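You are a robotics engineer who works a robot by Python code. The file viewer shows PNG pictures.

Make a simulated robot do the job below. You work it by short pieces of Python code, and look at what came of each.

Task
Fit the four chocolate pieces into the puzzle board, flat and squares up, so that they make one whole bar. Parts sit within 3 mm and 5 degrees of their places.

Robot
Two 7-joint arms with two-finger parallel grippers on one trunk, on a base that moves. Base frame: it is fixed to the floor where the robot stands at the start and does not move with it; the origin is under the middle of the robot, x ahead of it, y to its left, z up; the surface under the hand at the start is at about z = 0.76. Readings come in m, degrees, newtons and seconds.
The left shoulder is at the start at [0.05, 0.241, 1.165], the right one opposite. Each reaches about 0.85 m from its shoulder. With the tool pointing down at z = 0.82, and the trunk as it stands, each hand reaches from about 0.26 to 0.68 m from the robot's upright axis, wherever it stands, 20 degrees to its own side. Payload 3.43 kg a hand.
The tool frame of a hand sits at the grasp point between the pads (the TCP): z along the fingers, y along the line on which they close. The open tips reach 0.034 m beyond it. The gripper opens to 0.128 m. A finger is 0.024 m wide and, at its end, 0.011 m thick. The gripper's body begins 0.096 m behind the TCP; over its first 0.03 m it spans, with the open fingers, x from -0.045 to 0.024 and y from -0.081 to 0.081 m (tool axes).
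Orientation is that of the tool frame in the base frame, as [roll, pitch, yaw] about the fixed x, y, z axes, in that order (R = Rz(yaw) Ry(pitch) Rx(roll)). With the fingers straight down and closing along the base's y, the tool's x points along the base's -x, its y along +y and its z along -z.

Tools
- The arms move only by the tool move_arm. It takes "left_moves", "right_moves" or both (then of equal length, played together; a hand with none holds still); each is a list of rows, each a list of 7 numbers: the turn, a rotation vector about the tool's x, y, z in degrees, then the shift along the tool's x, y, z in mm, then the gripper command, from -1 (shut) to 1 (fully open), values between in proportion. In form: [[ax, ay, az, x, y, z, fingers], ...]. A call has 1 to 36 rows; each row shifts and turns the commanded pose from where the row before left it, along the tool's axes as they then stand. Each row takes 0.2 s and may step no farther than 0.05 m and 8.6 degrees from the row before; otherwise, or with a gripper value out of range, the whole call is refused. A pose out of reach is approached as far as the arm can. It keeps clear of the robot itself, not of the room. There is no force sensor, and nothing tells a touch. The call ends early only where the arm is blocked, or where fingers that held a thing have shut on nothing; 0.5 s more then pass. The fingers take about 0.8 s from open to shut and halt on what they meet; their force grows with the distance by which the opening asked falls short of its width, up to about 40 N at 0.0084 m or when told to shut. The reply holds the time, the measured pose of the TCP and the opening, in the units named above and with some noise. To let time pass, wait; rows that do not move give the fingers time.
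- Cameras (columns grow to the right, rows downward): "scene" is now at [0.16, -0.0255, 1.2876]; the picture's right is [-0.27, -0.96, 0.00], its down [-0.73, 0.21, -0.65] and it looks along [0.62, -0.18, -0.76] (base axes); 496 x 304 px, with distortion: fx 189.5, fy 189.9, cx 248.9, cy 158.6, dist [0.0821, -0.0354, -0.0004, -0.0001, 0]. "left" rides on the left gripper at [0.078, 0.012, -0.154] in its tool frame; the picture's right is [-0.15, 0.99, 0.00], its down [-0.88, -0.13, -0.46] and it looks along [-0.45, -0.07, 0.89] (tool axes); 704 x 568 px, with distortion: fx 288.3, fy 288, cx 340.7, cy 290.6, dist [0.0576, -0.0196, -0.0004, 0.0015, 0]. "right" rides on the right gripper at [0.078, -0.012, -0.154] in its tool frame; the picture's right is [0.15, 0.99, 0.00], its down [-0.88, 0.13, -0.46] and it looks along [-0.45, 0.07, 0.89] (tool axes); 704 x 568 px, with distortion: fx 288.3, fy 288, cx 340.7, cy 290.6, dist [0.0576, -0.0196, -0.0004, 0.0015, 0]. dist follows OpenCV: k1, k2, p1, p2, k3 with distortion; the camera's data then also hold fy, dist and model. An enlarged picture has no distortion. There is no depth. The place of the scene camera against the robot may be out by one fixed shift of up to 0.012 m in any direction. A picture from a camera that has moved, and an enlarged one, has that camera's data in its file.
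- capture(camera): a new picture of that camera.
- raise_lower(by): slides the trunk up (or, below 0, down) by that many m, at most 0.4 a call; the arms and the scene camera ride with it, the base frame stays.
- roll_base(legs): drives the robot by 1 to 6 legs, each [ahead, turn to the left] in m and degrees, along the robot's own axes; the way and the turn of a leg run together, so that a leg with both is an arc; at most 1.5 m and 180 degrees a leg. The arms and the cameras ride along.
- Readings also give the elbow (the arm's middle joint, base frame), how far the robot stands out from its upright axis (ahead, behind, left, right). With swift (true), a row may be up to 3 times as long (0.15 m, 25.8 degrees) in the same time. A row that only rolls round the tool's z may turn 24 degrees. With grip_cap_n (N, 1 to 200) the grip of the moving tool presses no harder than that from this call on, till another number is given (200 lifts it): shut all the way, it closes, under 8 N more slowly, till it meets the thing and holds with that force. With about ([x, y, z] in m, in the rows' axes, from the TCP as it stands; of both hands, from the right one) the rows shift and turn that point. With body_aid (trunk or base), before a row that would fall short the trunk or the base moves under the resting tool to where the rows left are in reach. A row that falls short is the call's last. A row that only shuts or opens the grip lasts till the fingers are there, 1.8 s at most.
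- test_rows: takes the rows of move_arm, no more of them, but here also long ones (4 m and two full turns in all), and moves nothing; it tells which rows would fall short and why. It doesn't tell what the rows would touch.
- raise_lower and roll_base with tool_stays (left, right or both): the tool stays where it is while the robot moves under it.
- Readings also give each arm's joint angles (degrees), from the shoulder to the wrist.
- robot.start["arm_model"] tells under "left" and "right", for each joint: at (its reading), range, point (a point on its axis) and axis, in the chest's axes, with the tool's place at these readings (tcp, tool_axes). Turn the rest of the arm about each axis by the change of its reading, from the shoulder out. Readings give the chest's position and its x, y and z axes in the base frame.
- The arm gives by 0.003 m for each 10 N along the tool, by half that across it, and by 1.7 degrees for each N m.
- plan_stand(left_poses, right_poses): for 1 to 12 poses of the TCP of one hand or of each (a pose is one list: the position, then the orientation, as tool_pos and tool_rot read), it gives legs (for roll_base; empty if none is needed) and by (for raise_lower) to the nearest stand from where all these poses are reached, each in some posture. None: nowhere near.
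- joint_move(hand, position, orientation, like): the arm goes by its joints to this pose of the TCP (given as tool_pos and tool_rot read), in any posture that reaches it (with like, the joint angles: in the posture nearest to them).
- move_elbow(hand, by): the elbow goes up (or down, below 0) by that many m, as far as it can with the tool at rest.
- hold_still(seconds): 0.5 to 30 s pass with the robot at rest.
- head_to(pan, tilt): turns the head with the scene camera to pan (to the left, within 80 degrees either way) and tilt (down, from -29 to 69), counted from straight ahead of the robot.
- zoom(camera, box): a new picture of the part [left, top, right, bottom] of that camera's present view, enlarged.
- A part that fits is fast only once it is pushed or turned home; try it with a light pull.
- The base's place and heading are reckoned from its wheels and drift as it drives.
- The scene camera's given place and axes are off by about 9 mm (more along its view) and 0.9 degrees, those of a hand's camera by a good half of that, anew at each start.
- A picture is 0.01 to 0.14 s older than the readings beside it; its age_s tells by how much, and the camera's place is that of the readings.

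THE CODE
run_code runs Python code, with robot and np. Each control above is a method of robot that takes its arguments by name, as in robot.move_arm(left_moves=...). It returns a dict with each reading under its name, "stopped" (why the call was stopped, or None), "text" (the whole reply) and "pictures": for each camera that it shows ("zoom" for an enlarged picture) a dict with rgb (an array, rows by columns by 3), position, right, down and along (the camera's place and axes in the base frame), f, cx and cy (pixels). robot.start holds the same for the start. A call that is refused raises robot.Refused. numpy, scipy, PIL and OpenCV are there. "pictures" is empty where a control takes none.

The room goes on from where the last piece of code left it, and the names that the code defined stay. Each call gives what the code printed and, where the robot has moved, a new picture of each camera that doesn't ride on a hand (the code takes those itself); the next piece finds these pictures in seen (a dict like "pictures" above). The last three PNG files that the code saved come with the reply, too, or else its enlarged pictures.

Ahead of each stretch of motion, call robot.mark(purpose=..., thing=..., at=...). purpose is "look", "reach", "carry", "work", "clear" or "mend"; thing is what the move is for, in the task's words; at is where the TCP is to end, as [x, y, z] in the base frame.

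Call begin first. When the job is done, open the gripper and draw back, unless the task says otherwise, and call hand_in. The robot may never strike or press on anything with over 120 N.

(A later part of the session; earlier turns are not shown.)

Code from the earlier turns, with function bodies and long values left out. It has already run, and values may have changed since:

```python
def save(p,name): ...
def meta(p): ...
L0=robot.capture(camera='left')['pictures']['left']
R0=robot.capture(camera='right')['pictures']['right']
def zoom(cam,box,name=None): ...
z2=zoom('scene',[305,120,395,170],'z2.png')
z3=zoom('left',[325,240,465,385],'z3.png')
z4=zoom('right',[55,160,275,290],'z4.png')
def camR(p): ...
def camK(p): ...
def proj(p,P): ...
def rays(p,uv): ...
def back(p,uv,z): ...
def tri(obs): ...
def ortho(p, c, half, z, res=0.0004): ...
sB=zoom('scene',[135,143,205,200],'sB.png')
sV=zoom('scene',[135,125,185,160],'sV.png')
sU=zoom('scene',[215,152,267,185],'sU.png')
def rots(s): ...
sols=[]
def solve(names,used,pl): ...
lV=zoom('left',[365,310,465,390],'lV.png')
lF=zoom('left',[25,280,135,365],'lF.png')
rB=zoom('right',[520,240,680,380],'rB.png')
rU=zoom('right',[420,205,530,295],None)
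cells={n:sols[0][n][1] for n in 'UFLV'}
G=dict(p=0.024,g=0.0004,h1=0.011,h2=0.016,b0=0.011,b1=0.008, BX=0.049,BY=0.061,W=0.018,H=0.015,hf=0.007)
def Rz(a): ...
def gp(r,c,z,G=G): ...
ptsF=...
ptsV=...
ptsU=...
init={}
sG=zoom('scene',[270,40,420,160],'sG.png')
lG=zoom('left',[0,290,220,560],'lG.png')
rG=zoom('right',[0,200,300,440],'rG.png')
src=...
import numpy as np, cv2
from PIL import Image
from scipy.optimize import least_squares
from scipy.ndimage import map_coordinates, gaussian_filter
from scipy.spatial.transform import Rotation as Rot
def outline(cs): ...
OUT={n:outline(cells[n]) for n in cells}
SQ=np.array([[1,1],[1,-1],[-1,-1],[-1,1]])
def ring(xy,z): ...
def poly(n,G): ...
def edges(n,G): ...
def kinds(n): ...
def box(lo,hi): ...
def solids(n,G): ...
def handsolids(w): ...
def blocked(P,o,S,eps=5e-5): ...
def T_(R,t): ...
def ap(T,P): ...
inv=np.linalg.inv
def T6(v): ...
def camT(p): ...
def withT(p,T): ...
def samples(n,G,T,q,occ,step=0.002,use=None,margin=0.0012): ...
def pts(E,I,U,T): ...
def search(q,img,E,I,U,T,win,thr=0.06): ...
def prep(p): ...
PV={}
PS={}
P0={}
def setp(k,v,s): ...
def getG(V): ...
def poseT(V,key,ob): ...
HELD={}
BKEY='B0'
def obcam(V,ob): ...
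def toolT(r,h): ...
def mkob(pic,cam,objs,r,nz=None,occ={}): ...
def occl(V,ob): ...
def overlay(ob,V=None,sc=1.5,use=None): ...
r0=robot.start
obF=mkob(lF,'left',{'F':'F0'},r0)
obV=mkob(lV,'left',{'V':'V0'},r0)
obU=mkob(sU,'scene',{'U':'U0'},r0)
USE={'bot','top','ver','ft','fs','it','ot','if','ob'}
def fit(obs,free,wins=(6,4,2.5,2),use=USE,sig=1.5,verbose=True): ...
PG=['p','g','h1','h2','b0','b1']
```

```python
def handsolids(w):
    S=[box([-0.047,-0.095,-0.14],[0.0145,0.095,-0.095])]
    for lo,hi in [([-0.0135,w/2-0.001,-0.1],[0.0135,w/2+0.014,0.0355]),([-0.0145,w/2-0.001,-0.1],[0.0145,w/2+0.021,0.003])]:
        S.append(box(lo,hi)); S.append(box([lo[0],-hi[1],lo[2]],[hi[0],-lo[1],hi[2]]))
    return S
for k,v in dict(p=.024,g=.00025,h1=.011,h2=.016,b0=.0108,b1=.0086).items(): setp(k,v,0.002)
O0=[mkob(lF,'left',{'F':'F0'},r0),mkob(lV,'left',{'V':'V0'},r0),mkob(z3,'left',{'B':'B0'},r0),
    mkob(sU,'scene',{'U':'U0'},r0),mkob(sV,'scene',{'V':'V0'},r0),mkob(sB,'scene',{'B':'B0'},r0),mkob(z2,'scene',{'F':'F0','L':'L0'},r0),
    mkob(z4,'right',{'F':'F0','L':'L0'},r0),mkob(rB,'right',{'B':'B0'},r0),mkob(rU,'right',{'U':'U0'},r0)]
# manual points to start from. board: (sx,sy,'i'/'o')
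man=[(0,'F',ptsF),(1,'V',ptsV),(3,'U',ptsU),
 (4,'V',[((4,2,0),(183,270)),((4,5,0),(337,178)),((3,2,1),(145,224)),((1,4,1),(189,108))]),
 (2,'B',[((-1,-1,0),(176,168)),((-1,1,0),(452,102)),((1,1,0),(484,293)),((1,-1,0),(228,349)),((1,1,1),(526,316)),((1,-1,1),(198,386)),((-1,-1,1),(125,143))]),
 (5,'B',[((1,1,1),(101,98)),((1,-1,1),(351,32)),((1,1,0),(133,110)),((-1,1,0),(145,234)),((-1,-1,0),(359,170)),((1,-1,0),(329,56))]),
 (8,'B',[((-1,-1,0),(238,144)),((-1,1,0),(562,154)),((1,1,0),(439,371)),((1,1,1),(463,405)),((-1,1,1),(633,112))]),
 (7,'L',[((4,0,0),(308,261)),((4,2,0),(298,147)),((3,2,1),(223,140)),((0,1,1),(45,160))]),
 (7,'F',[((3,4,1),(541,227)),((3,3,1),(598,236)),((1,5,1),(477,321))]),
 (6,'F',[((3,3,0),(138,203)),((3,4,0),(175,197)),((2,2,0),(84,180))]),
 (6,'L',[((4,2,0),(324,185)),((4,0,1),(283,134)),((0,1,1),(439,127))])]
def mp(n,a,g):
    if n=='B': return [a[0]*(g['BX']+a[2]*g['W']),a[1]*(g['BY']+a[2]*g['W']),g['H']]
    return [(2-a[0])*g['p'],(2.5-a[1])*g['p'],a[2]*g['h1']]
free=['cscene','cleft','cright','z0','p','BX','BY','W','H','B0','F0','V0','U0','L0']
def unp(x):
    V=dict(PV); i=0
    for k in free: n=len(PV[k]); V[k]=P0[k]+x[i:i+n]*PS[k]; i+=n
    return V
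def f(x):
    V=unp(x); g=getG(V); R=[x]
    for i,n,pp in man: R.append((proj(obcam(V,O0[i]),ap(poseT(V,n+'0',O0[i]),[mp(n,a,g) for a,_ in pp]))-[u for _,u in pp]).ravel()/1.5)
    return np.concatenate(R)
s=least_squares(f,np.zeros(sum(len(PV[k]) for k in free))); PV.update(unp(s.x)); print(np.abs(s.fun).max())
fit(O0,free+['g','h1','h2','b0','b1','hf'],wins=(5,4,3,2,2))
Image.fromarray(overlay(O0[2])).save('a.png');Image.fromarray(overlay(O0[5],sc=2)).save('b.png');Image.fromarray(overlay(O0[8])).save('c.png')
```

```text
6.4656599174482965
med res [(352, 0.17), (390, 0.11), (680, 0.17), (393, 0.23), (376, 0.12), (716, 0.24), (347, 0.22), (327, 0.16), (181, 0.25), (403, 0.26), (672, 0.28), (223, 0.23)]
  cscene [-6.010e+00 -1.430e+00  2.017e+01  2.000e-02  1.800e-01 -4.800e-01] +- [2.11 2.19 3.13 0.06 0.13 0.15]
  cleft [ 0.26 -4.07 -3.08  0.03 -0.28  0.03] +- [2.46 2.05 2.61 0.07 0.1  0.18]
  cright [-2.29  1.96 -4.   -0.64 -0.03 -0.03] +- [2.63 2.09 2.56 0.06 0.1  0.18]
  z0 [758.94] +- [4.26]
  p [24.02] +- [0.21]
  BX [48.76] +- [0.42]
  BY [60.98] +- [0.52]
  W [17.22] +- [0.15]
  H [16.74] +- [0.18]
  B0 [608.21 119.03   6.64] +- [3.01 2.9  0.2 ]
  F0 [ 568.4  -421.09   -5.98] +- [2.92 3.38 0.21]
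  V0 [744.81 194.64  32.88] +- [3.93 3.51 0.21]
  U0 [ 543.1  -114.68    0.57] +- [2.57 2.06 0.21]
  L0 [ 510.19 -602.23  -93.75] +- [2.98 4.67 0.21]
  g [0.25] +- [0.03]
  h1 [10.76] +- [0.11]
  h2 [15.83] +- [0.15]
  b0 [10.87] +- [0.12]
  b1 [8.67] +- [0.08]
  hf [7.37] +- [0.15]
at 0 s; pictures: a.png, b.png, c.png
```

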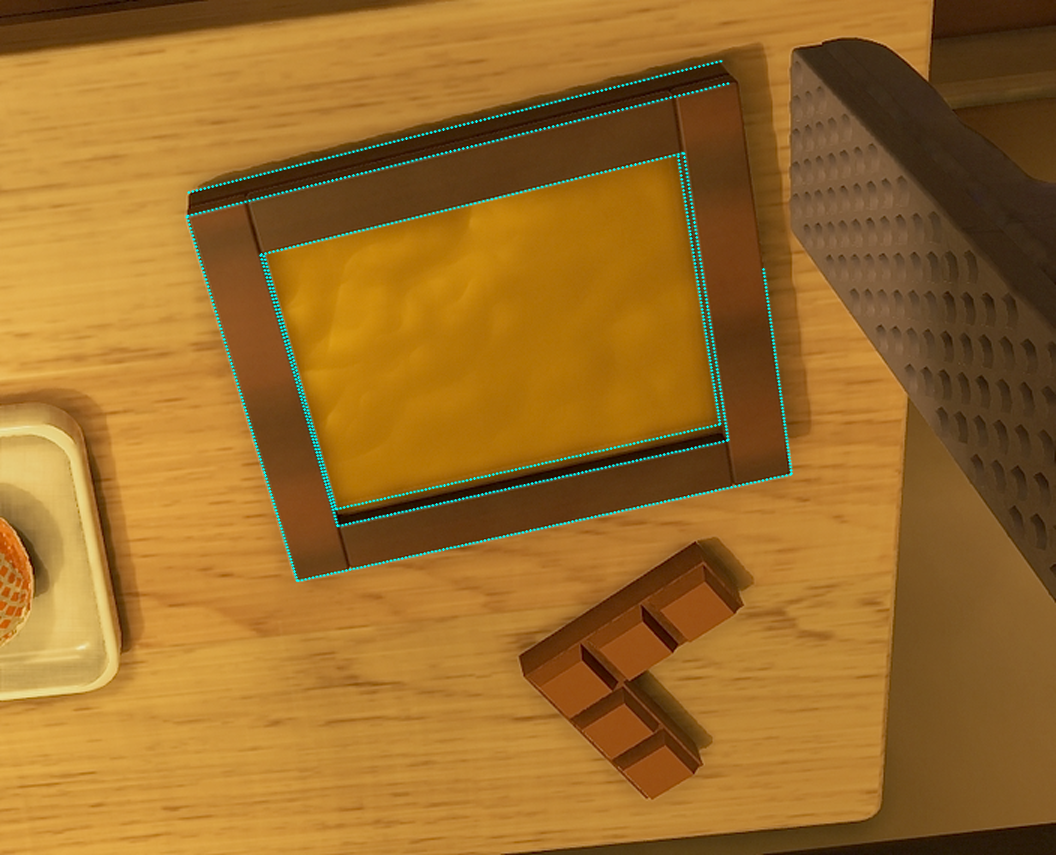

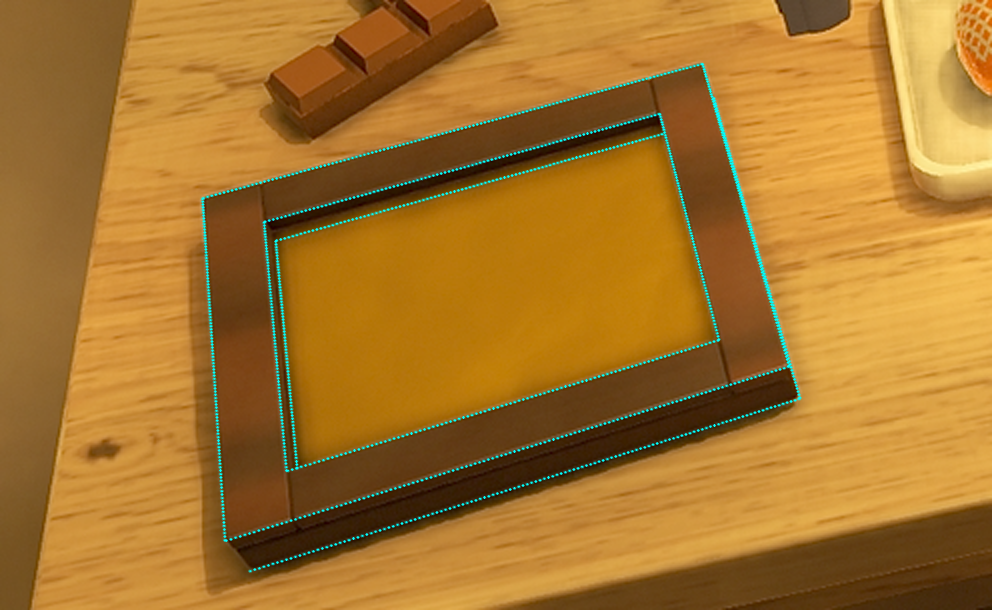

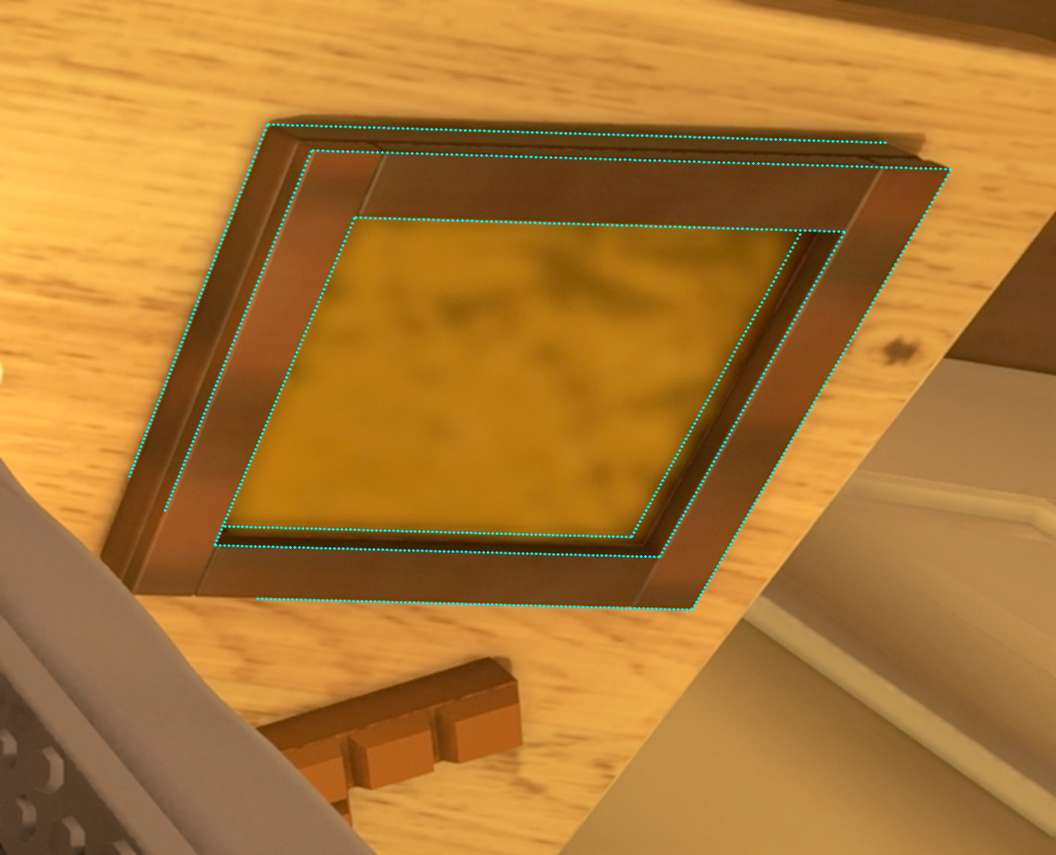

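```python
def cor(p,cam): return withT(p,camT(p)@T6(PV['c'+cam]))
a,b,c=cor(sG,'scene'),cor(lG,'left'),cor(rG,'right')
print('FL top',tri([(a,(156,215)),(b,(284,160)),(c,(636,233))]))
print('FR top',tri([(a,(290,191)),(b,(37,185)),(c,(243,175))]))
print('FL bot',back(a,(144,251),0.759),'back-left bot',back(c,(637,376),0.759))
for y in (-0.33,-0.36): 
    d=rays(a,[(99,103),(94,132),(110,98)]); print('flap',a['position']+d*((y-a['position'][1])/d[:,1])[:,None])
for y in (-0.6,-0.63):
    d=rays(c,[(57,482),(135,541)]); print('flapR',c['position']+d*((y-c['position'][1])/d[:,1])[:,None])
print('card',tri([(a,(357,205)),(c,(76,65))]),'tin',back(a,(301,233),0.759))
print('wheels',back(cor(L0,'left'),[(225,60),(345,38)],0.05))
def tdown(pos,yaw): return T_(Rz(yaw)@np.diag([-1.,1,-1]),pos)
def p6(T): return [float(v) for v in np.r_[T[:3,3],Rot.from_matrix(T[:3,:3]).as_euler('xyz',degrees=True)]]
GR={'V':tdown([-0.036,-0.024,0.040],0),'F':tdown([0.012,0.003,0.038],90),'U':tdown([0.012,0.0144,0.040],90),'L':tdown([0,0.050,0.040],90)}
TB=poseT(PV,'B0',None)@T_(np.eye(3),[0,0,0.012])
pick={n:poseT(PV,n+'0',None)@GR[n] for n in GR}; place={n:TB@GR[n] for n in GR}
for n in GR: print(n,np.round(p6(pick[n]),3),np.round(p6(place[n]),3))
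print(robot.plan_stand(left_poses=[p6(pick['V']),p6(place['V'])],right_poses=[p6(d[n]) for n in 'FUL' for d in (pick,place)]))
AM=robot.start['arm_model']
def fk(h,q):
    m=AM[h]; T=np.eye(4); P=[]
    for i in range(7):
        p=np.array(m['point'][i]); P.append(ap(T,p)); ax=np.array(m['axis'][i]); R=Rot.from_rotvec(ax/np.linalg.norm(ax)*(q[i]-m['at'][i]),degrees=True).as_matrix(); T=T@T_(R,p-R@p)
    return T@T_(np.array(m['tool_axes']).T,m['tcp']),P
def ik(h,T,q0,chest):
    lo,hi=np.array(AM[h]['range']).T
    def f(q):
        F=chest@fk(h,q)[0]; return np.r_[(F[:3,3]-T[:3,3])*1000,Rot.from_matrix(F[:3,:3]@T[:3,:3].T).as_rotvec(degrees=True)*3,(q-q0)*0.01]
    s=least_squares(f,np.clip(q0,lo+.1,hi-.1),bounds=(lo,hi)); return s.x,np.linalg.norm(s.fun[:6])
for dx in (0.15,0.18):
    ch=T_(np.eye(3),[dx,0,1.165])
    for h,ns in (('left','V'),('right','FUL')):
        q=np.array(AM[h]['at'])
        for n in ns:
            for d in (pick,place):
                q,e=ik(h,d[n],q,ch); print(dx,n,np.round(q),round(e,1),np.round(ap(ch,fk(h,q)[1][3]),2))
```

```text
FL top (array([ 0.63854252, -0.37197086,  0.82816421]), [0.0010673211257668461, 0.0006040743692130866, 0.0005576597024191436])
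FR top (array([ 0.6325775 , -0.58500812,  0.83111427]), [0.0009944313781617975, 0.0007347002856936025, 0.0007076938831037964])
FL bot [[ 0.63907614 -0.37175501  0.759     ]] back-left bot [[ 0.80727387 -0.37780153  0.759     ]]
flap [[ 0.77876972 -0.33        0.92638457]
 [ 0.78013836 -0.33        0.88084425]
 [ 0.74929181 -0.33        0.94831791]]
flap [[ 0.83785511 -0.36        0.8924292 ]
 [ 0.83935775 -0.36        0.84243015]
 [ 0.8054911  -0.36        0.91650997]]
flapR [[ 0.72878904 -0.6         0.95801383]
 [ 0.79405749 -0.6         0.93919545]]
flapR [[ 0.75928404 -0.63        0.93543468]
 [ 0.83128982 -0.63        0.91467378]]
card (array([ 0.58000647, -0.65506445,  0.83249262]), [0.0004761207676749002, 0.00047612076767488277]) tin [[ 0.61214069 -0.62668152  0.759     ]]
wheels [[ 0.08230259 -0.26304534  0.05      ]
 [ 0.08473909  0.11994541  0.05      ]]
V [ 7.28000e-01  1.55000e-01  7.99000e-01 -1.80000e+02  0.00000e+00
 -1.47122e+02] [ 5.75000e-01  9.10000e-02  8.11000e-01 -1.80000e+02  0.00000e+00
 -1.73363e+02]
F [   0.581   -0.419    0.797 -180.       0.     -95.977] [ 6.2000e-01  1.2300e-01  8.0900e-01  1.8000e+02  0.0000e+00 -8.3363e+01]
U [ 5.5500e-01 -1.0000e-01  7.9900e-01 -1.8000e+02  0.0000e+00 -8.9431e+01] [ 6.1800e-01  1.3500e-01  8.1100e-01  1.8000e+02  0.0000e+00 -8.3363e+01]
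L [  0.56   -0.606   0.799 180.      0.    176.249] [ 6.0200e-01  1.6900e-01  8.1100e-01  1.8000e+02  0.0000e+00 -8.3363e+01]
{'stopped': None, 'text': 'legs: [[0.0, -14.0], [0.3092, 0.0], [0.0, 29.0]]\nby: 0.0', 'legs': [[0.0, -14.0], [0.3092, 0.0], [0.0, 29.0]], 'by': 0.0, 'pictures': {}}
0.15 V [  84.   19. -107.   59.  -85.   71. -107.] 0.0 [0.5  0.32 1.13]
0.15 V [  88.   26. -110.  100.  -95.   70.  -98.] 0.0 [0.49 0.36 1.15]
0.15 F [ 106.   59. -147.  116. -132.   56. -172.] 94.1 [ 0.37 -0.5   1.2 ]
0.15 F [  99.  -15. -126.   79.  -90.   50. -172.] 58.2 [ 0.49 -0.15  1.2 ]
0.15 U [ 115.    7. -147.  112.  -91.   33. -172.] 23.0 [ 0.49 -0.27  1.28]
0.15 U [  99.  -16. -125.   77.  -90.   51. -172.] 59.1 [ 0.49 -0.14  1.2 ]
0.15 L [  91.   78. -117.   77.  -90.   64. -172.] 23.3 [ 0.28 -0.54  1.16]
0.15 L [  96.  -20. -122.   73.  -90.   54. -172.] 58.0 [ 0.49 -0.12  1.18]
0.18 V [  85.   24. -108.   70.  -88.   70. -100.] 0.0 [0.52 0.35 1.14]
0.18 V [  88.   27. -110.  107.  -98.   70.  -92.] 0.0 [0.51 0.37 1.15]
0.18 F [ 106.   61. -147.  120. -132.   60. -172.] 91.9 [ 0.39 -0.51  1.19]
0.18 F [  98.  -14. -123.   81.  -90.   54. -172.] 48.3 [ 0.53 -0.15  1.2 ]
0.18 U [ 115.    7. -146.  115.  -90.   34. -172.] 13.8 [ 0.52 -0.27  1.28]
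0.18 U [  98.  -15. -122.   80.  -90.   55. -172.] 49.2 [ 0.52 -0.14  1.19]
0.18 L [ 104.   83. -131.   82.  -90.   63. -172.] 20.9 [ 0.29 -0.55  1.17]
0.18 L [  95.  -19. -120.   75.  -90.   58. -172.] 48.1 [ 0.52 -0.12  1.18]
at 0 s; pictures: scene
```

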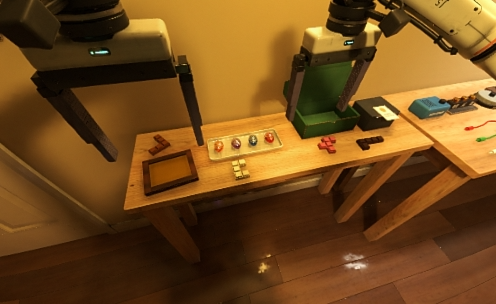

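```python
GR={'V':tdown([-0.036,-0.024,0.040],0),'F':tdown([0.012,0.003,0.038],-90),'U':tdown([0.012,0.0144,0.040],-90),'L':tdown([0,0.050,0.040],-90)}
pick={n:poseT(PV,n+'0',None)@GR[n] for n in GR}; place={n:TB@GR[n] for n in GR}
def rel(A,B,gr):
    D=inv(A)@B; return [float(v) for v in np.r_[Rot.from_matrix(D[:3,:3]).as_rotvec(degrees=True),D[:3,3]*1000,gr]]
def up(T,d): return T_(np.eye(3),[0,0,d])@T
for dx in (0.15,0.18):
    ch=T_(np.eye(3),[dx,0,1.165]); S=T_(np.eye(3),[-dx,0,0])
    for h,ns in (('left','V'),('right','FUL')):
        q=np.array(AM[h]['at']); A=toolT(r0,h); rows=[]
        for n in ns:
            for d in (pick,place):
                q,e=ik(h,d[n],q,ch); print(dx,n,np.round(q),round(e,1),np.round(ap(ch,fk(h,q)[1][3]),2))
                B=S@d[n]; rows.append(rel(A,B,1)); A=B
        if h=='left': print(robot.test_rows(left_moves=rows)['text'])
        else:
            lr=[rel(toolT(r0,'left'),S@tdown([0.55,0.45,0.98],0),1)]+[[0,0,0,0,0,0,1]]*(len(rows)-1)
            print(robot.test_rows(right_moves=rows,left_moves=lr)['text'])
print('card edge',back(c,[(76,65),(0,55)],0.8325),back(a,[(357,205),(386,198)],0.8325))
print(ap(poseT(PV,'L0',None),np.c_[poly('L',getG(PV)),np.zeros(6)]))
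```

```text
0.15 V [  84.   19. -107.   59.  -85.   71. -107.] 0.0 [0.5  0.32 1.13]
0.15 V [  88.   26. -110.  100.  -95.   70.  -98.] 0.0 [0.49 0.36 1.15]
every row is in reach
0.15 F [  57.   70.  -73.   95. -102.   77.  -59.] 0.0 [ 0.31 -0.53  1.1 ]
0.15 F [  70.  -15.  -83.   51. -113.   87.  -31.] 0.0 [ 0.48 -0.14  1.07]
0.15 U [  63.   31.  -82.  105. -114.   90.  -18.] 0.0 [ 0.45 -0.38  1.04]
0.15 U [  70.  -18.  -82.   47. -113.   87.  -32.] 0.0 [ 0.47 -0.13  1.07]
0.15 L [ 61.  77. -77.  68. -90.  73.  -6.] 0.0 [ 0.28 -0.54  1.12]
0.15 L [  74.  -23.  -90.   43. -105.   83.  -30.] 2.7 [ 0.47 -0.1   1.09]
right hand would fall short: row 4, 6 (row 4: the arm would meet the robot's body; short by 0.005 m and 0.0 degrees; no clear posture reaches the last pose from here; it does with the tool turned by [24.0, -19.0, 0.0] degrees about the base axes; with body_aid the robot looks for a place from which the rows are in reach)
0.18 V [  85.   24. -108.   70.  -88.   70. -100.] 0.0 [0.52 0.35 1.14]
0.18 V [  88.   27. -110.  107.  -98.   70.  -92.] 0.0 [0.51 0.37 1.15]
every row is in reach
0.18 F [  58.   75.  -76.  102. -102.   75.  -56.] 0.0 [ 0.32 -0.54  1.12]
0.18 F [  70.  -12.  -85.   61. -112.   88.  -24.] 0.0 [ 0.51 -0.16  1.06]
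0.18 U [  64.   32.  -85.  111. -114.   89.  -12.] 0.0 [ 0.48 -0.39  1.05]
0.18 U [  70.  -14.  -85.   58. -112.   88.  -25.] 0.0 [ 0.51 -0.14  1.06]
0.18 L [ 63.  83. -84.  75. -88.  69.  -4.] 0.0 [ 0.28 -0.55  1.14]
0.18 L [  76.  -21.  -95.   52. -101.   82.  -22.] 0.0 [ 0.5  -0.11  1.09]
right hand would fall short: row 6 (row 6: the arm would meet the robot's body; short by 0.021 m and 3.0 degrees; no clear posture reaches the last pose from here; it does with the tool turned by [12.0, -9.0, 0.0] degrees about the base axes; with body_aid the robot looks for a place from which the rows are in reach)
card edge [[ 0.58020074 -0.65452974  0.8325    ]
 [ 0.58040307 -0.69058714  0.8325    ]] [[ 0.57990219 -0.65566889  0.8325    ]
 [ 0.58239622 -0.70768344  0.8325    ]]
[[ 0.5667429  -0.65384277  0.7589437 ]
 [ 0.54326849 -0.65230391  0.7589437 ]
 [ 0.54798302 -0.58038636  0.7589437 ]
 [ 0.52401051 -0.57881485  0.7589437 ]
 [ 0.52554936 -0.55534044  0.7589437 ]
 [ 0.57299629 -0.55845081  0.7589437 ]]
at 0 s; pictures: scene
```

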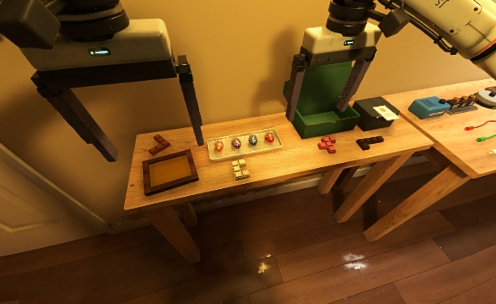

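```python
for s_,th in ((0.18,8),(0.19,11),(0.21,14)):
    a_=np.radians(th); base=T_(Rz(th),[s_*np.sin(a_)/a_,s_*(1-np.cos(a_))/a_,0]); S=inv(base); ch=up(base,1.165)
    print('---',s_,th)
    for h,ns in (('left','V'),('right','FUL')):
        q=np.array(AM[h]['at']); A=toolT(r0,h); rows=[]
        seq=([('stay',toolT(r0,'right'))] if h=='right' else [])+[(n,d[n]) for n in ns for d in (pick,place)]
        for n,T in seq:
            q,e=ik(h,T,q,ch); print(n,np.round(q),round(e,1),np.round(ap(ch,fk(h,q)[1][3]),2))
            B=S@T; rows.append(rel(A,B,1)); A=B
        if h=='left': print(robot.test_rows(left_moves=rows)['text'])
        else:
            lr=[rel(toolT(r0,'left'),S@tdown([0.55,0.45,0.98],0),1)]+[[0,0,0,0,0,0,1]]*(len(rows)-1)
            print(robot.test_rows(right_moves=rows,left_moves=lr)['text'])
```

```text
--- 0.18 8
V [  84.    8. -107.   56.  -85.   72. -107.] 0.0 [0.5  0.32 1.13]
V [  88.   15. -109.   98.  -95.   71.  -97.] 0.0 [0.49 0.36 1.15]
every row is in reach
stay [  86.   89.  -65.  134.  -75.  105. -124.] 0.0 [ 0.33 -0.52  1.17]
F [ 63.  89. -87. 106. -98.  66. -58.] 0.0 [ 0.33 -0.52  1.16]
F [  74.    2.  -91.   75. -105.   85.  -15.] 0.0 [ 0.56 -0.17  1.08]
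U [  70.   45.  -94.  120. -111.   82.   -6.] 0.0 [ 0.51 -0.39  1.08]
U [  74.   -0.  -90.   72. -106.   85.  -15.] 0.0 [ 0.55 -0.16  1.08]
L [ 70.  95. -98.  76. -81.  64.  -9.] 0.0 [ 0.3  -0.53  1.16]
L [  81.   -7. -101.   68.  -95.   78.  -13.] 0.0 [ 0.55 -0.12  1.11]
every row is in reach
--- 0.19 11
V [  83.    3. -107.   54.  -85.   72. -107.] 0.0 [0.49 0.32 1.12]
V [  88.   10. -109.   96.  -94.   71.  -97.] 0.0 [0.49 0.36 1.15]
every row is in reach
stay [  88.   97.  -66.  138.  -73.  104. -126.] 0.0 [ 0.32 -0.52  1.17]
F [ 67.  96. -94. 109. -97.  64. -59.] 0.0 [ 0.33 -0.52  1.17]
F [  76.    7.  -94.   82. -103.   83.  -10.] 0.0 [ 0.58 -0.17  1.09]
U [  73.   50.  -98.  124. -111.   79.   -3.] 0.0 [ 0.53 -0.39  1.1 ]
U [  75.    5.  -93.   80. -104.   83.  -10.] 0.0 [ 0.58 -0.16  1.09]
L [  74.  100. -103.   78.  -80.   62.  -11.] 0.0 [ 0.31 -0.52  1.17]
L [  83.   -2. -103.   75.  -94.   76.   -7.] 0.0 [ 0.58 -0.12  1.12]
every row is in reach
--- 0.21 14
V [  84.    1. -107.   56.  -86.   72. -105.] 0.0 [0.5  0.33 1.12]
V [  88.    7. -110.   97.  -95.   71.  -96.] 0.0 [0.49 0.36 1.15]
every row is in reach
stay [  92.  107.  -68.  142.  -71.  105. -129.] 0.0 [ 0.31 -0.51  1.17]
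F [  75.  105. -104.  113.  -98.   62.  -61.] 0.0 [ 0.33 -0.51  1.18]
F [  79.   13.  -98.   91. -101.   80.   -3.] 0.0 [ 0.62 -0.17  1.1 ]
U [  76.   56. -105.  131. -113.   76.    3.] 0.0 [ 0.55 -0.39  1.12]
U [  78.   11.  -96.   89. -102.   81.   -3.] 0.0 [ 0.62 -0.16  1.1 ]
L [  78.  108. -108.   80.  -80.   61.  -14.] 0.0 [ 0.31 -0.51  1.18]
L [  84.    3. -105.   84.  -94.   75.   -0.] 0.0 [ 0.61 -0.12  1.13]
every row is in reach
at 0 s; pictures: scene
```

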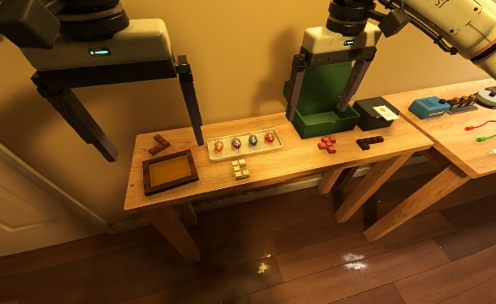

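```python
robot.mark(purpose='reach',thing='milk chocolate piece',at=[0.604,0.131,1.063])
r1=robot.roll_base(legs=[[0.18,8]],tool_stays='right'); print(r1['text'])
L1=robot.capture(camera='left'); print(L1['text']); L1=L1['pictures']['left']; save(L1,'L1.png')
R1=robot.capture(camera='right')['pictures']['right']; save(R1,'R1.png')
for r,p,h in ((r0,L0,'left'),(r1,L1,'left'),(r0,R0,'right'),(r1,R1,'right')): print(np.round(p6(inv(toolT(r,h))@camT(p)),4))
```

```text
time: 4.4
left_tool_pos: [0.6019, 0.132, 1.063]
left_tool_rot: [179.9, 0.0, -172.0]
left_gripper_width: 0.128
left_joint angles: [110.9, 21.7, -92.2, 93.3, -70.2, 94.3, -107.9]
left_elbow: [0.4573, 0.3914, 1.2706]
right_tool_pos: [0.5079, -0.2954, 1.0179]
right_tool_rot: [179.8, 0.0, 179.9]
right_gripper_width: 0.1279
right_joint angles: [77.3, 88.8, -56.1, 134.4, -75.0, 105.0, -124.5]
right_elbow: [0.325, -0.5212, 1.1715]
trunk travel left (down, up): [-0.336, 0.065]
robot x, y, heading: [0.1767, 0.0135, 7.6]
stands out: [0.482, 0.28, 0.394, 0.614]
chest position: [0.1773, 0.013, 1.165]
chest axes: [[0.9907, 0.1361, -0.0001], [-0.1361, 0.9907, 0.0001], [0.0001, -0.0001, 1.0]]
head pan, tilt: [-15.8, 49.5]
taken
[ 7.70000e-02  1.23000e-02 -1.54400e-01 -2.72608e+01  2.91000e-02
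  9.83095e+01]
[ 7.83000e-02  9.30000e-03 -1.53600e-01 -2.70156e+01 -1.18300e-01
  9.85356e+01]
[ 7.69000e-02 -1.20000e-02 -1.53900e-01 -2.70503e+01 -9.83000e-02
  8.15958e+01]
[ 7.80000e-02 -1.10000e-02 -1.53400e-01 -2.70870e+01 -7.38000e-02
  8.16607e+01]
at 4 s; pictures: scene, L1.png, R1.png
```

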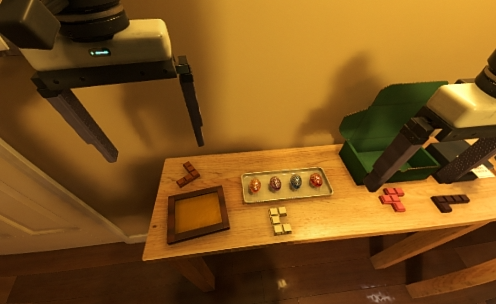

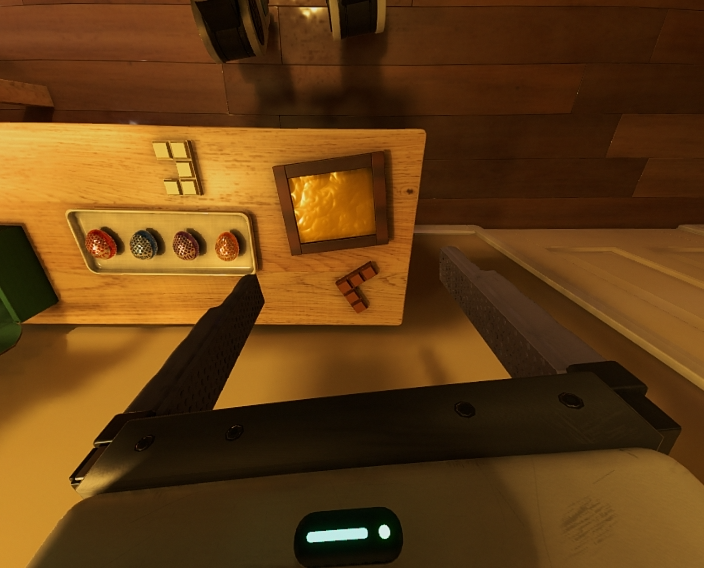

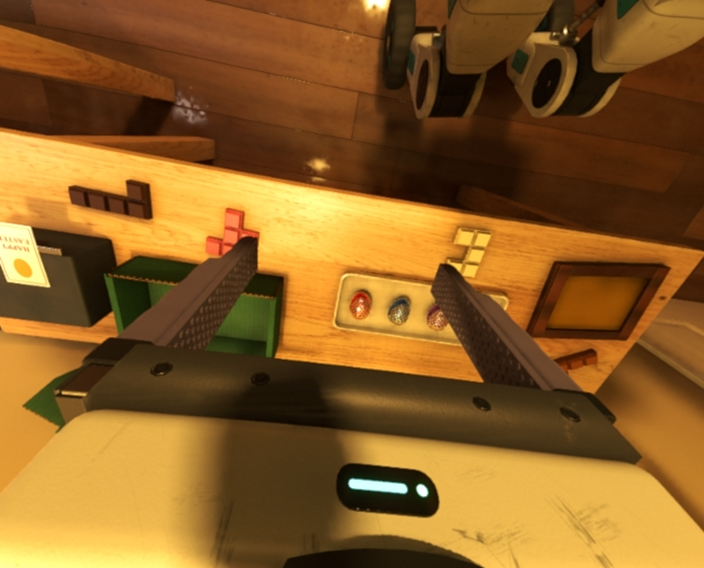

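```python
np.set_printoptions(suppress=True,linewidth=160)
for i in range(3):
    r=robot.hold_still(seconds=0.5)
    print(r['time'],r['robot x, y, heading'],r['chest position'])
    for h in ('left','right'):
        c_=robot.capture(camera=h); p=c_['pictures'][h]
        print('  ',h,r[h+'_tool_pos'],r[h+'_tool_rot'],np.round(p6(camT(p)),5))
print(c_.keys(), p['position'],p['right'])
print(np.round(p6(camT(L1)),5),np.round(p6(camT(R1)),5))
```

```text
4.9 [0.1768, 0.0136, 7.6] [0.1773, 0.013, 1.165]
   left [0.6019, 0.1321, 1.063] [179.9, 0.0, -172.0] [  0.5231    0.1301    1.2166  152.99919   0.03441  89.47367]
   right [0.5078, -0.2954, 1.0179] [179.8, 0.0, 179.8] [  0.4299   -0.3067    1.1713  152.90278  -0.1132   98.22406]
5.4 [0.1768, 0.0136, 7.6] [0.1773, 0.0131, 1.165]
   left [0.6019, 0.1322, 1.063] [179.9, 0.0, -172.0] [  0.5231    0.1302    1.2166  152.99533   0.0357   89.48193]
   right [0.5079, -0.2953, 1.0179] [179.8, 0.0, 179.8] [  0.4299   -0.3066    1.1713  152.89274  -0.11135  98.2296 ]
5.9 [0.1768, 0.0136, 7.6] [0.1773, 0.0131, 1.165]
   left [0.602, 0.1322, 1.063] [179.9, 0.0, -172.0] [  0.5231    0.1302    1.2166  152.99148   0.03442  89.4858 ]
   right [0.5079, -0.2953, 1.0179] [179.8, 0.0, 179.9] [  0.43     -0.3066    1.1713  152.89003  -0.11222  98.23607]
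dict_keys(['stopped', 'text', 'taken', 'pictures']) [ 0.43   -0.3066  1.1713] [-0.1432  0.9897  0.002 ]
[  0.5231    0.13      1.2166  152.99925   0.01936  89.46445] [  0.4299   -0.3068    1.1713  152.88396  -0.1241   98.23934]
at 6 s; pictures: scene
```

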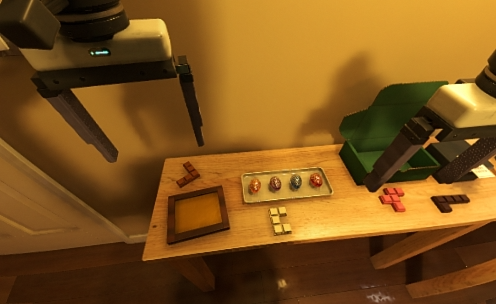

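```python
r1=r
fl1=zoom('left',[190,260,310,357]); fl2=zoom('left',[415,235,535,332])
fr1=zoom('right',[180,225,300,322]); fr2=zoom('right',[410,250,530,347])
def gam(a,g=0.55): return (255*(a/255.)**g).astype('u1')
Image.fromarray(gam(np.hstack([fl1['rgb'],fl2['rgb']]))).save('a.png'); Image.fromarray(gam(np.hstack([fr1['rgb'],fr2['rgb']]),0.8)).save('b.png')
fs1=zoom('scene',[60,118,142,168]); fs2=zoom('scene',[155,105,237,155])
Image.fromarray(cv2.resize(gam(np.hstack([fs1['rgb'],fs2['rgb']])),None,fx=1.5,fy=1.5,interpolation=cv2.INTER_CUBIC)).save('c.png')
def mount(h):
    s=1 if h=='left' else -1
    return T_(Rot.from_euler('xyz',[-27.1,0,90+s*8.4],degrees=True).as_matrix(),[0.0777,s*0.0115,-0.1538])
for h,ps in (('left',(fl1,fl2)),('right',(fr1,fr2))):
    for p,s in zip(ps,(-1,1)):
        print(h,np.round(proj(withT(p,mount(h)),[[0.012,s*.064,.034],[-0.012,s*.064,.034],[0.012,s*.075,.034],[0.012,s*.064,0],[-0.012,s*.064,0]])).tolist())
```

```text
left [[333.0, 30.0], [389.0, 206.0], [244.0, 42.0], [237.0, 156.0], [307.0, 354.0]]
left [[116.0, 22.0], [117.0, 214.0], [214.0, 8.0], [217.0, 127.0], [211.0, 347.0]]
right [[398.0, 82.0], [397.0, 273.0], [300.0, 68.0], [297.0, 187.0], [303.0, 405.0]]
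right [[152.0, 88.0], [96.0, 265.0], [241.0, 101.0], [249.0, 215.0], [178.0, 413.0]]
at 6 s; pictures: a.png, b.png, c.png
```

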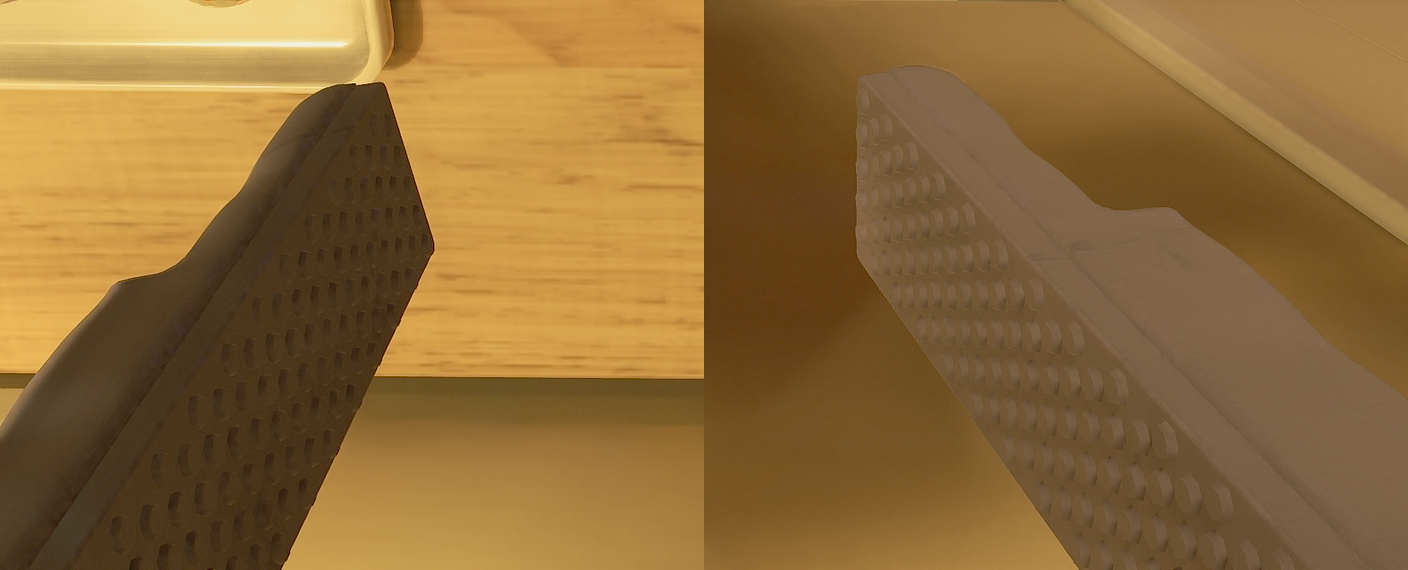

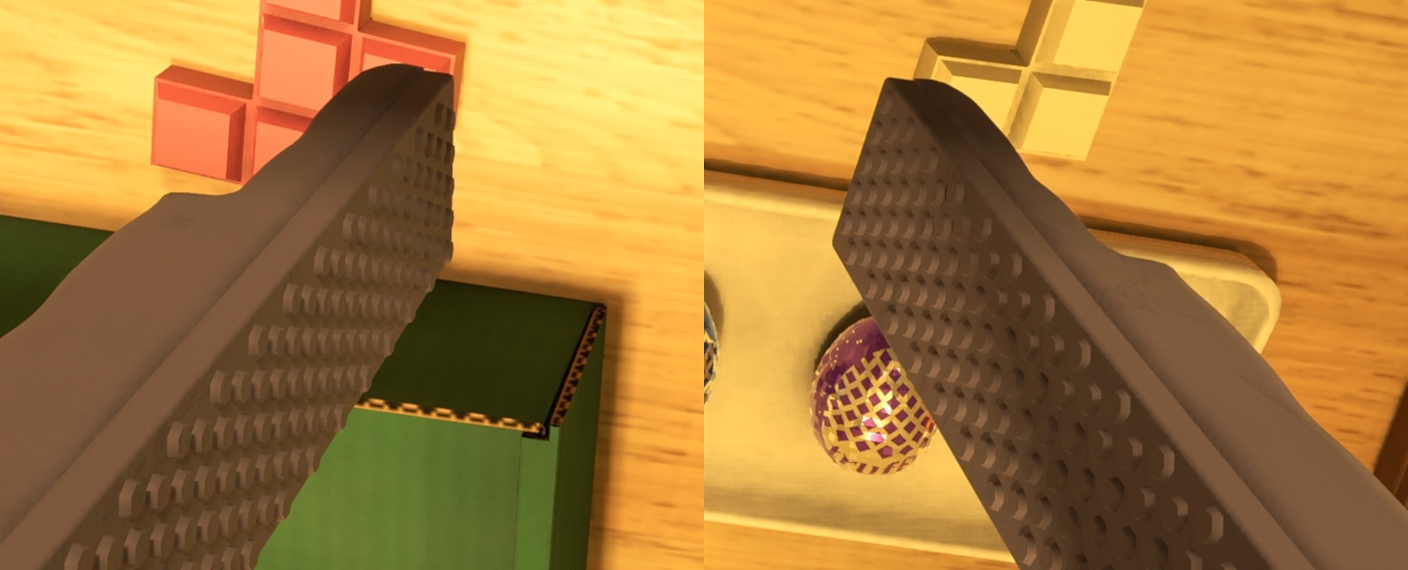

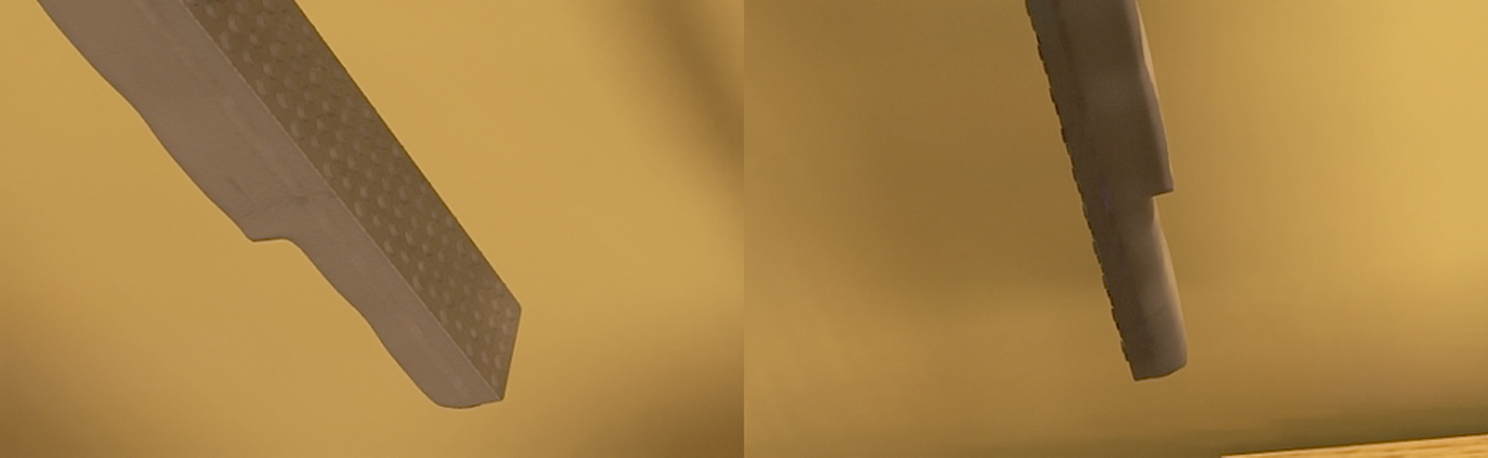

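```python
def mount(h):
    s=1 if h=='left' else -1
    return T_(Rot.from_euler('xyz',[-27.1,0,90+s*8.4],degrees=True).as_matrix(),[0.0777,s*0.0117,-0.1538])
G.update(px=0.011,pe=0.0004,pz=0.034,xb=0.014,px2=0.011,pe2=0.0004)
setp('px',0.011,0.001); setp('pe',0.0004,0.0002); setp('pz',0.034,0.0002); setp('xb',0.014,0.003); setp('px2',0.0,0.001); setp('pe2',0.0,0.001)
_edges,_kinds,_solids=edges,kinds,solids
def edges(n,G):
    if n[0]!='H': return _edges(n,G)
    w=float(n[1:]); E=[]
    for s in (-1,1):
        y=s*(w/2+G['pe']); y2=y+s*G['pe2']; x2=G['px']+G['px2']
        E+=[[[G['px'],y,G['pz']],[-G['px'],y,G['pz']]],[[G['px'],y,G['pz']],[x2,y2,-0.07]],[[-G['px'],y,G['pz']],[-x2,y2,-0.06]]]
    E.append([[G['xb'],-0.055,-0.096],[G['xb'],0.055,-0.096]])
    return np.array(E)
def kinds(n): return np.array(['tip','near','far']*2+['body']) if n[0]=='H' else _kinds(n)
def solids(n,G): return [] if n[0]=='H' else _solids(n,G)
USE|={'tip','near','far','body'}
_poseT=poseT
def poseT(V,key,ob): return np.eye(4) if key=='T' else _poseT(V,key,ob)
def hob(p,h,w=0.128): return dict(pic=p,cam=h,objs={'H%.4f'%w:'T'},occ={},T=mount(h),img=prep(p)*2,nz=None,hands=[],tool=np.eye(4))
gl1=zoom('left',[110,260,310,421]); gl2=zoom('left',[400,235,600,396]); gl3=zoom('left',[200,300,530,480])
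gr1=zoom('right',[100,220,290,373]); gr2=zoom('right',[410,250,600,403]); gr3=zoom('right',[190,280,510,460])
HO=[hob(p,'left') for p in (fl1,fl2,gl1,gl2,gl3)]+[hob(p,'right') for p in (fr1,fr2,gr1,gr2,gr3)]
for h,o1,o2,uv in (('left',HO[0],HO[1],[(385,83),(435,247),(154,77),(153,255)]),('right',HO[5],HO[6],[(452,74),(451,257),(183,78),(128,243)])):
    def f(x):
        V=dict(PV); V['c'+h]=x*PS['c'+h]
        return np.r_[(np.r_[proj(obcam(V,o1),[[.011,-.0644,.034],[-.011,-.0644,.034]]),proj(obcam(V,o2),[[.011,.0644,.034],[-.011,.0644,.034]])]-uv).ravel()/1.5,x]
    s=least_squares(f,np.zeros(6)); PV['c'+h]=s.x*PS['c'+h]; print(h,np.round(PV['c'+h],4),np.round(s.fun,1))
fit(HO,['cleft','cright','px','pe','px2','pe2'],wins=(8,6,4,3,2,2),use={'tip','near','far'})
fit([HO[4],HO[9]],['xb'],wins=(25,10,5,3),use={'body'})
for o in (HO[4],HO[9]): print(np.round(list(o['res'].values())[0][1][::6],1))
Image.fromarray(np.vstack([np.hstack([overlay(HO[i],sc=1) for i in r_]) for r_ in ((2,3),(7,8))])).save('a.png')
```

```text
left [-0.0045 -0.0036 -0.0035  0.5    -0.2505  0.1386] [ 0.1  2.2 -1.  -2.5  0.1  2.1  0.7 -2.2 -1.5 -1.2 -0.9  1.6 -0.8  0.4]
right [-0.005   0.0029 -0.005   0.1866 -0.0125  0.0804] [ 0.1  3.4 -1.2 -3.7 -0.7  2.   1.8 -1.9 -1.7  1.  -1.2  0.6 -0.   0.3]
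med res [(80, 0.27), (91, 0.28), (102, 0.23), (108, 0.25), (184, 0.28), (92, 0.55), (86, 0.2), (107, 0.35), (106, 0.2), (201, 0.25)]
  cleft [-4.78 -4.52 -3.72  0.22 -0.15  0.09] +- [0.16 0.7  0.63 0.19 0.04 0.04]
  cright [-4.48  1.55 -5.75 -0.21 -0.12  0.01] +- [0.18 0.68 0.64 0.18 0.04 0.04]
  px [11.68] +- [0.05]
  pe [0.32] +- [0.19]
  px2 [-0.21] +- [0.08]
  pe2 [-0.52] +- [0.25]
med res [(16, 1.26), (43, 0.99)]
  xb [12.53] +- [0.05]
[ 2.2  0.7 -1.7]
[ 1.2 -0.6 -0.1  1.1  0.2 -0.2 -1.  -1. ]
at 6 s; pictures: a.png
```

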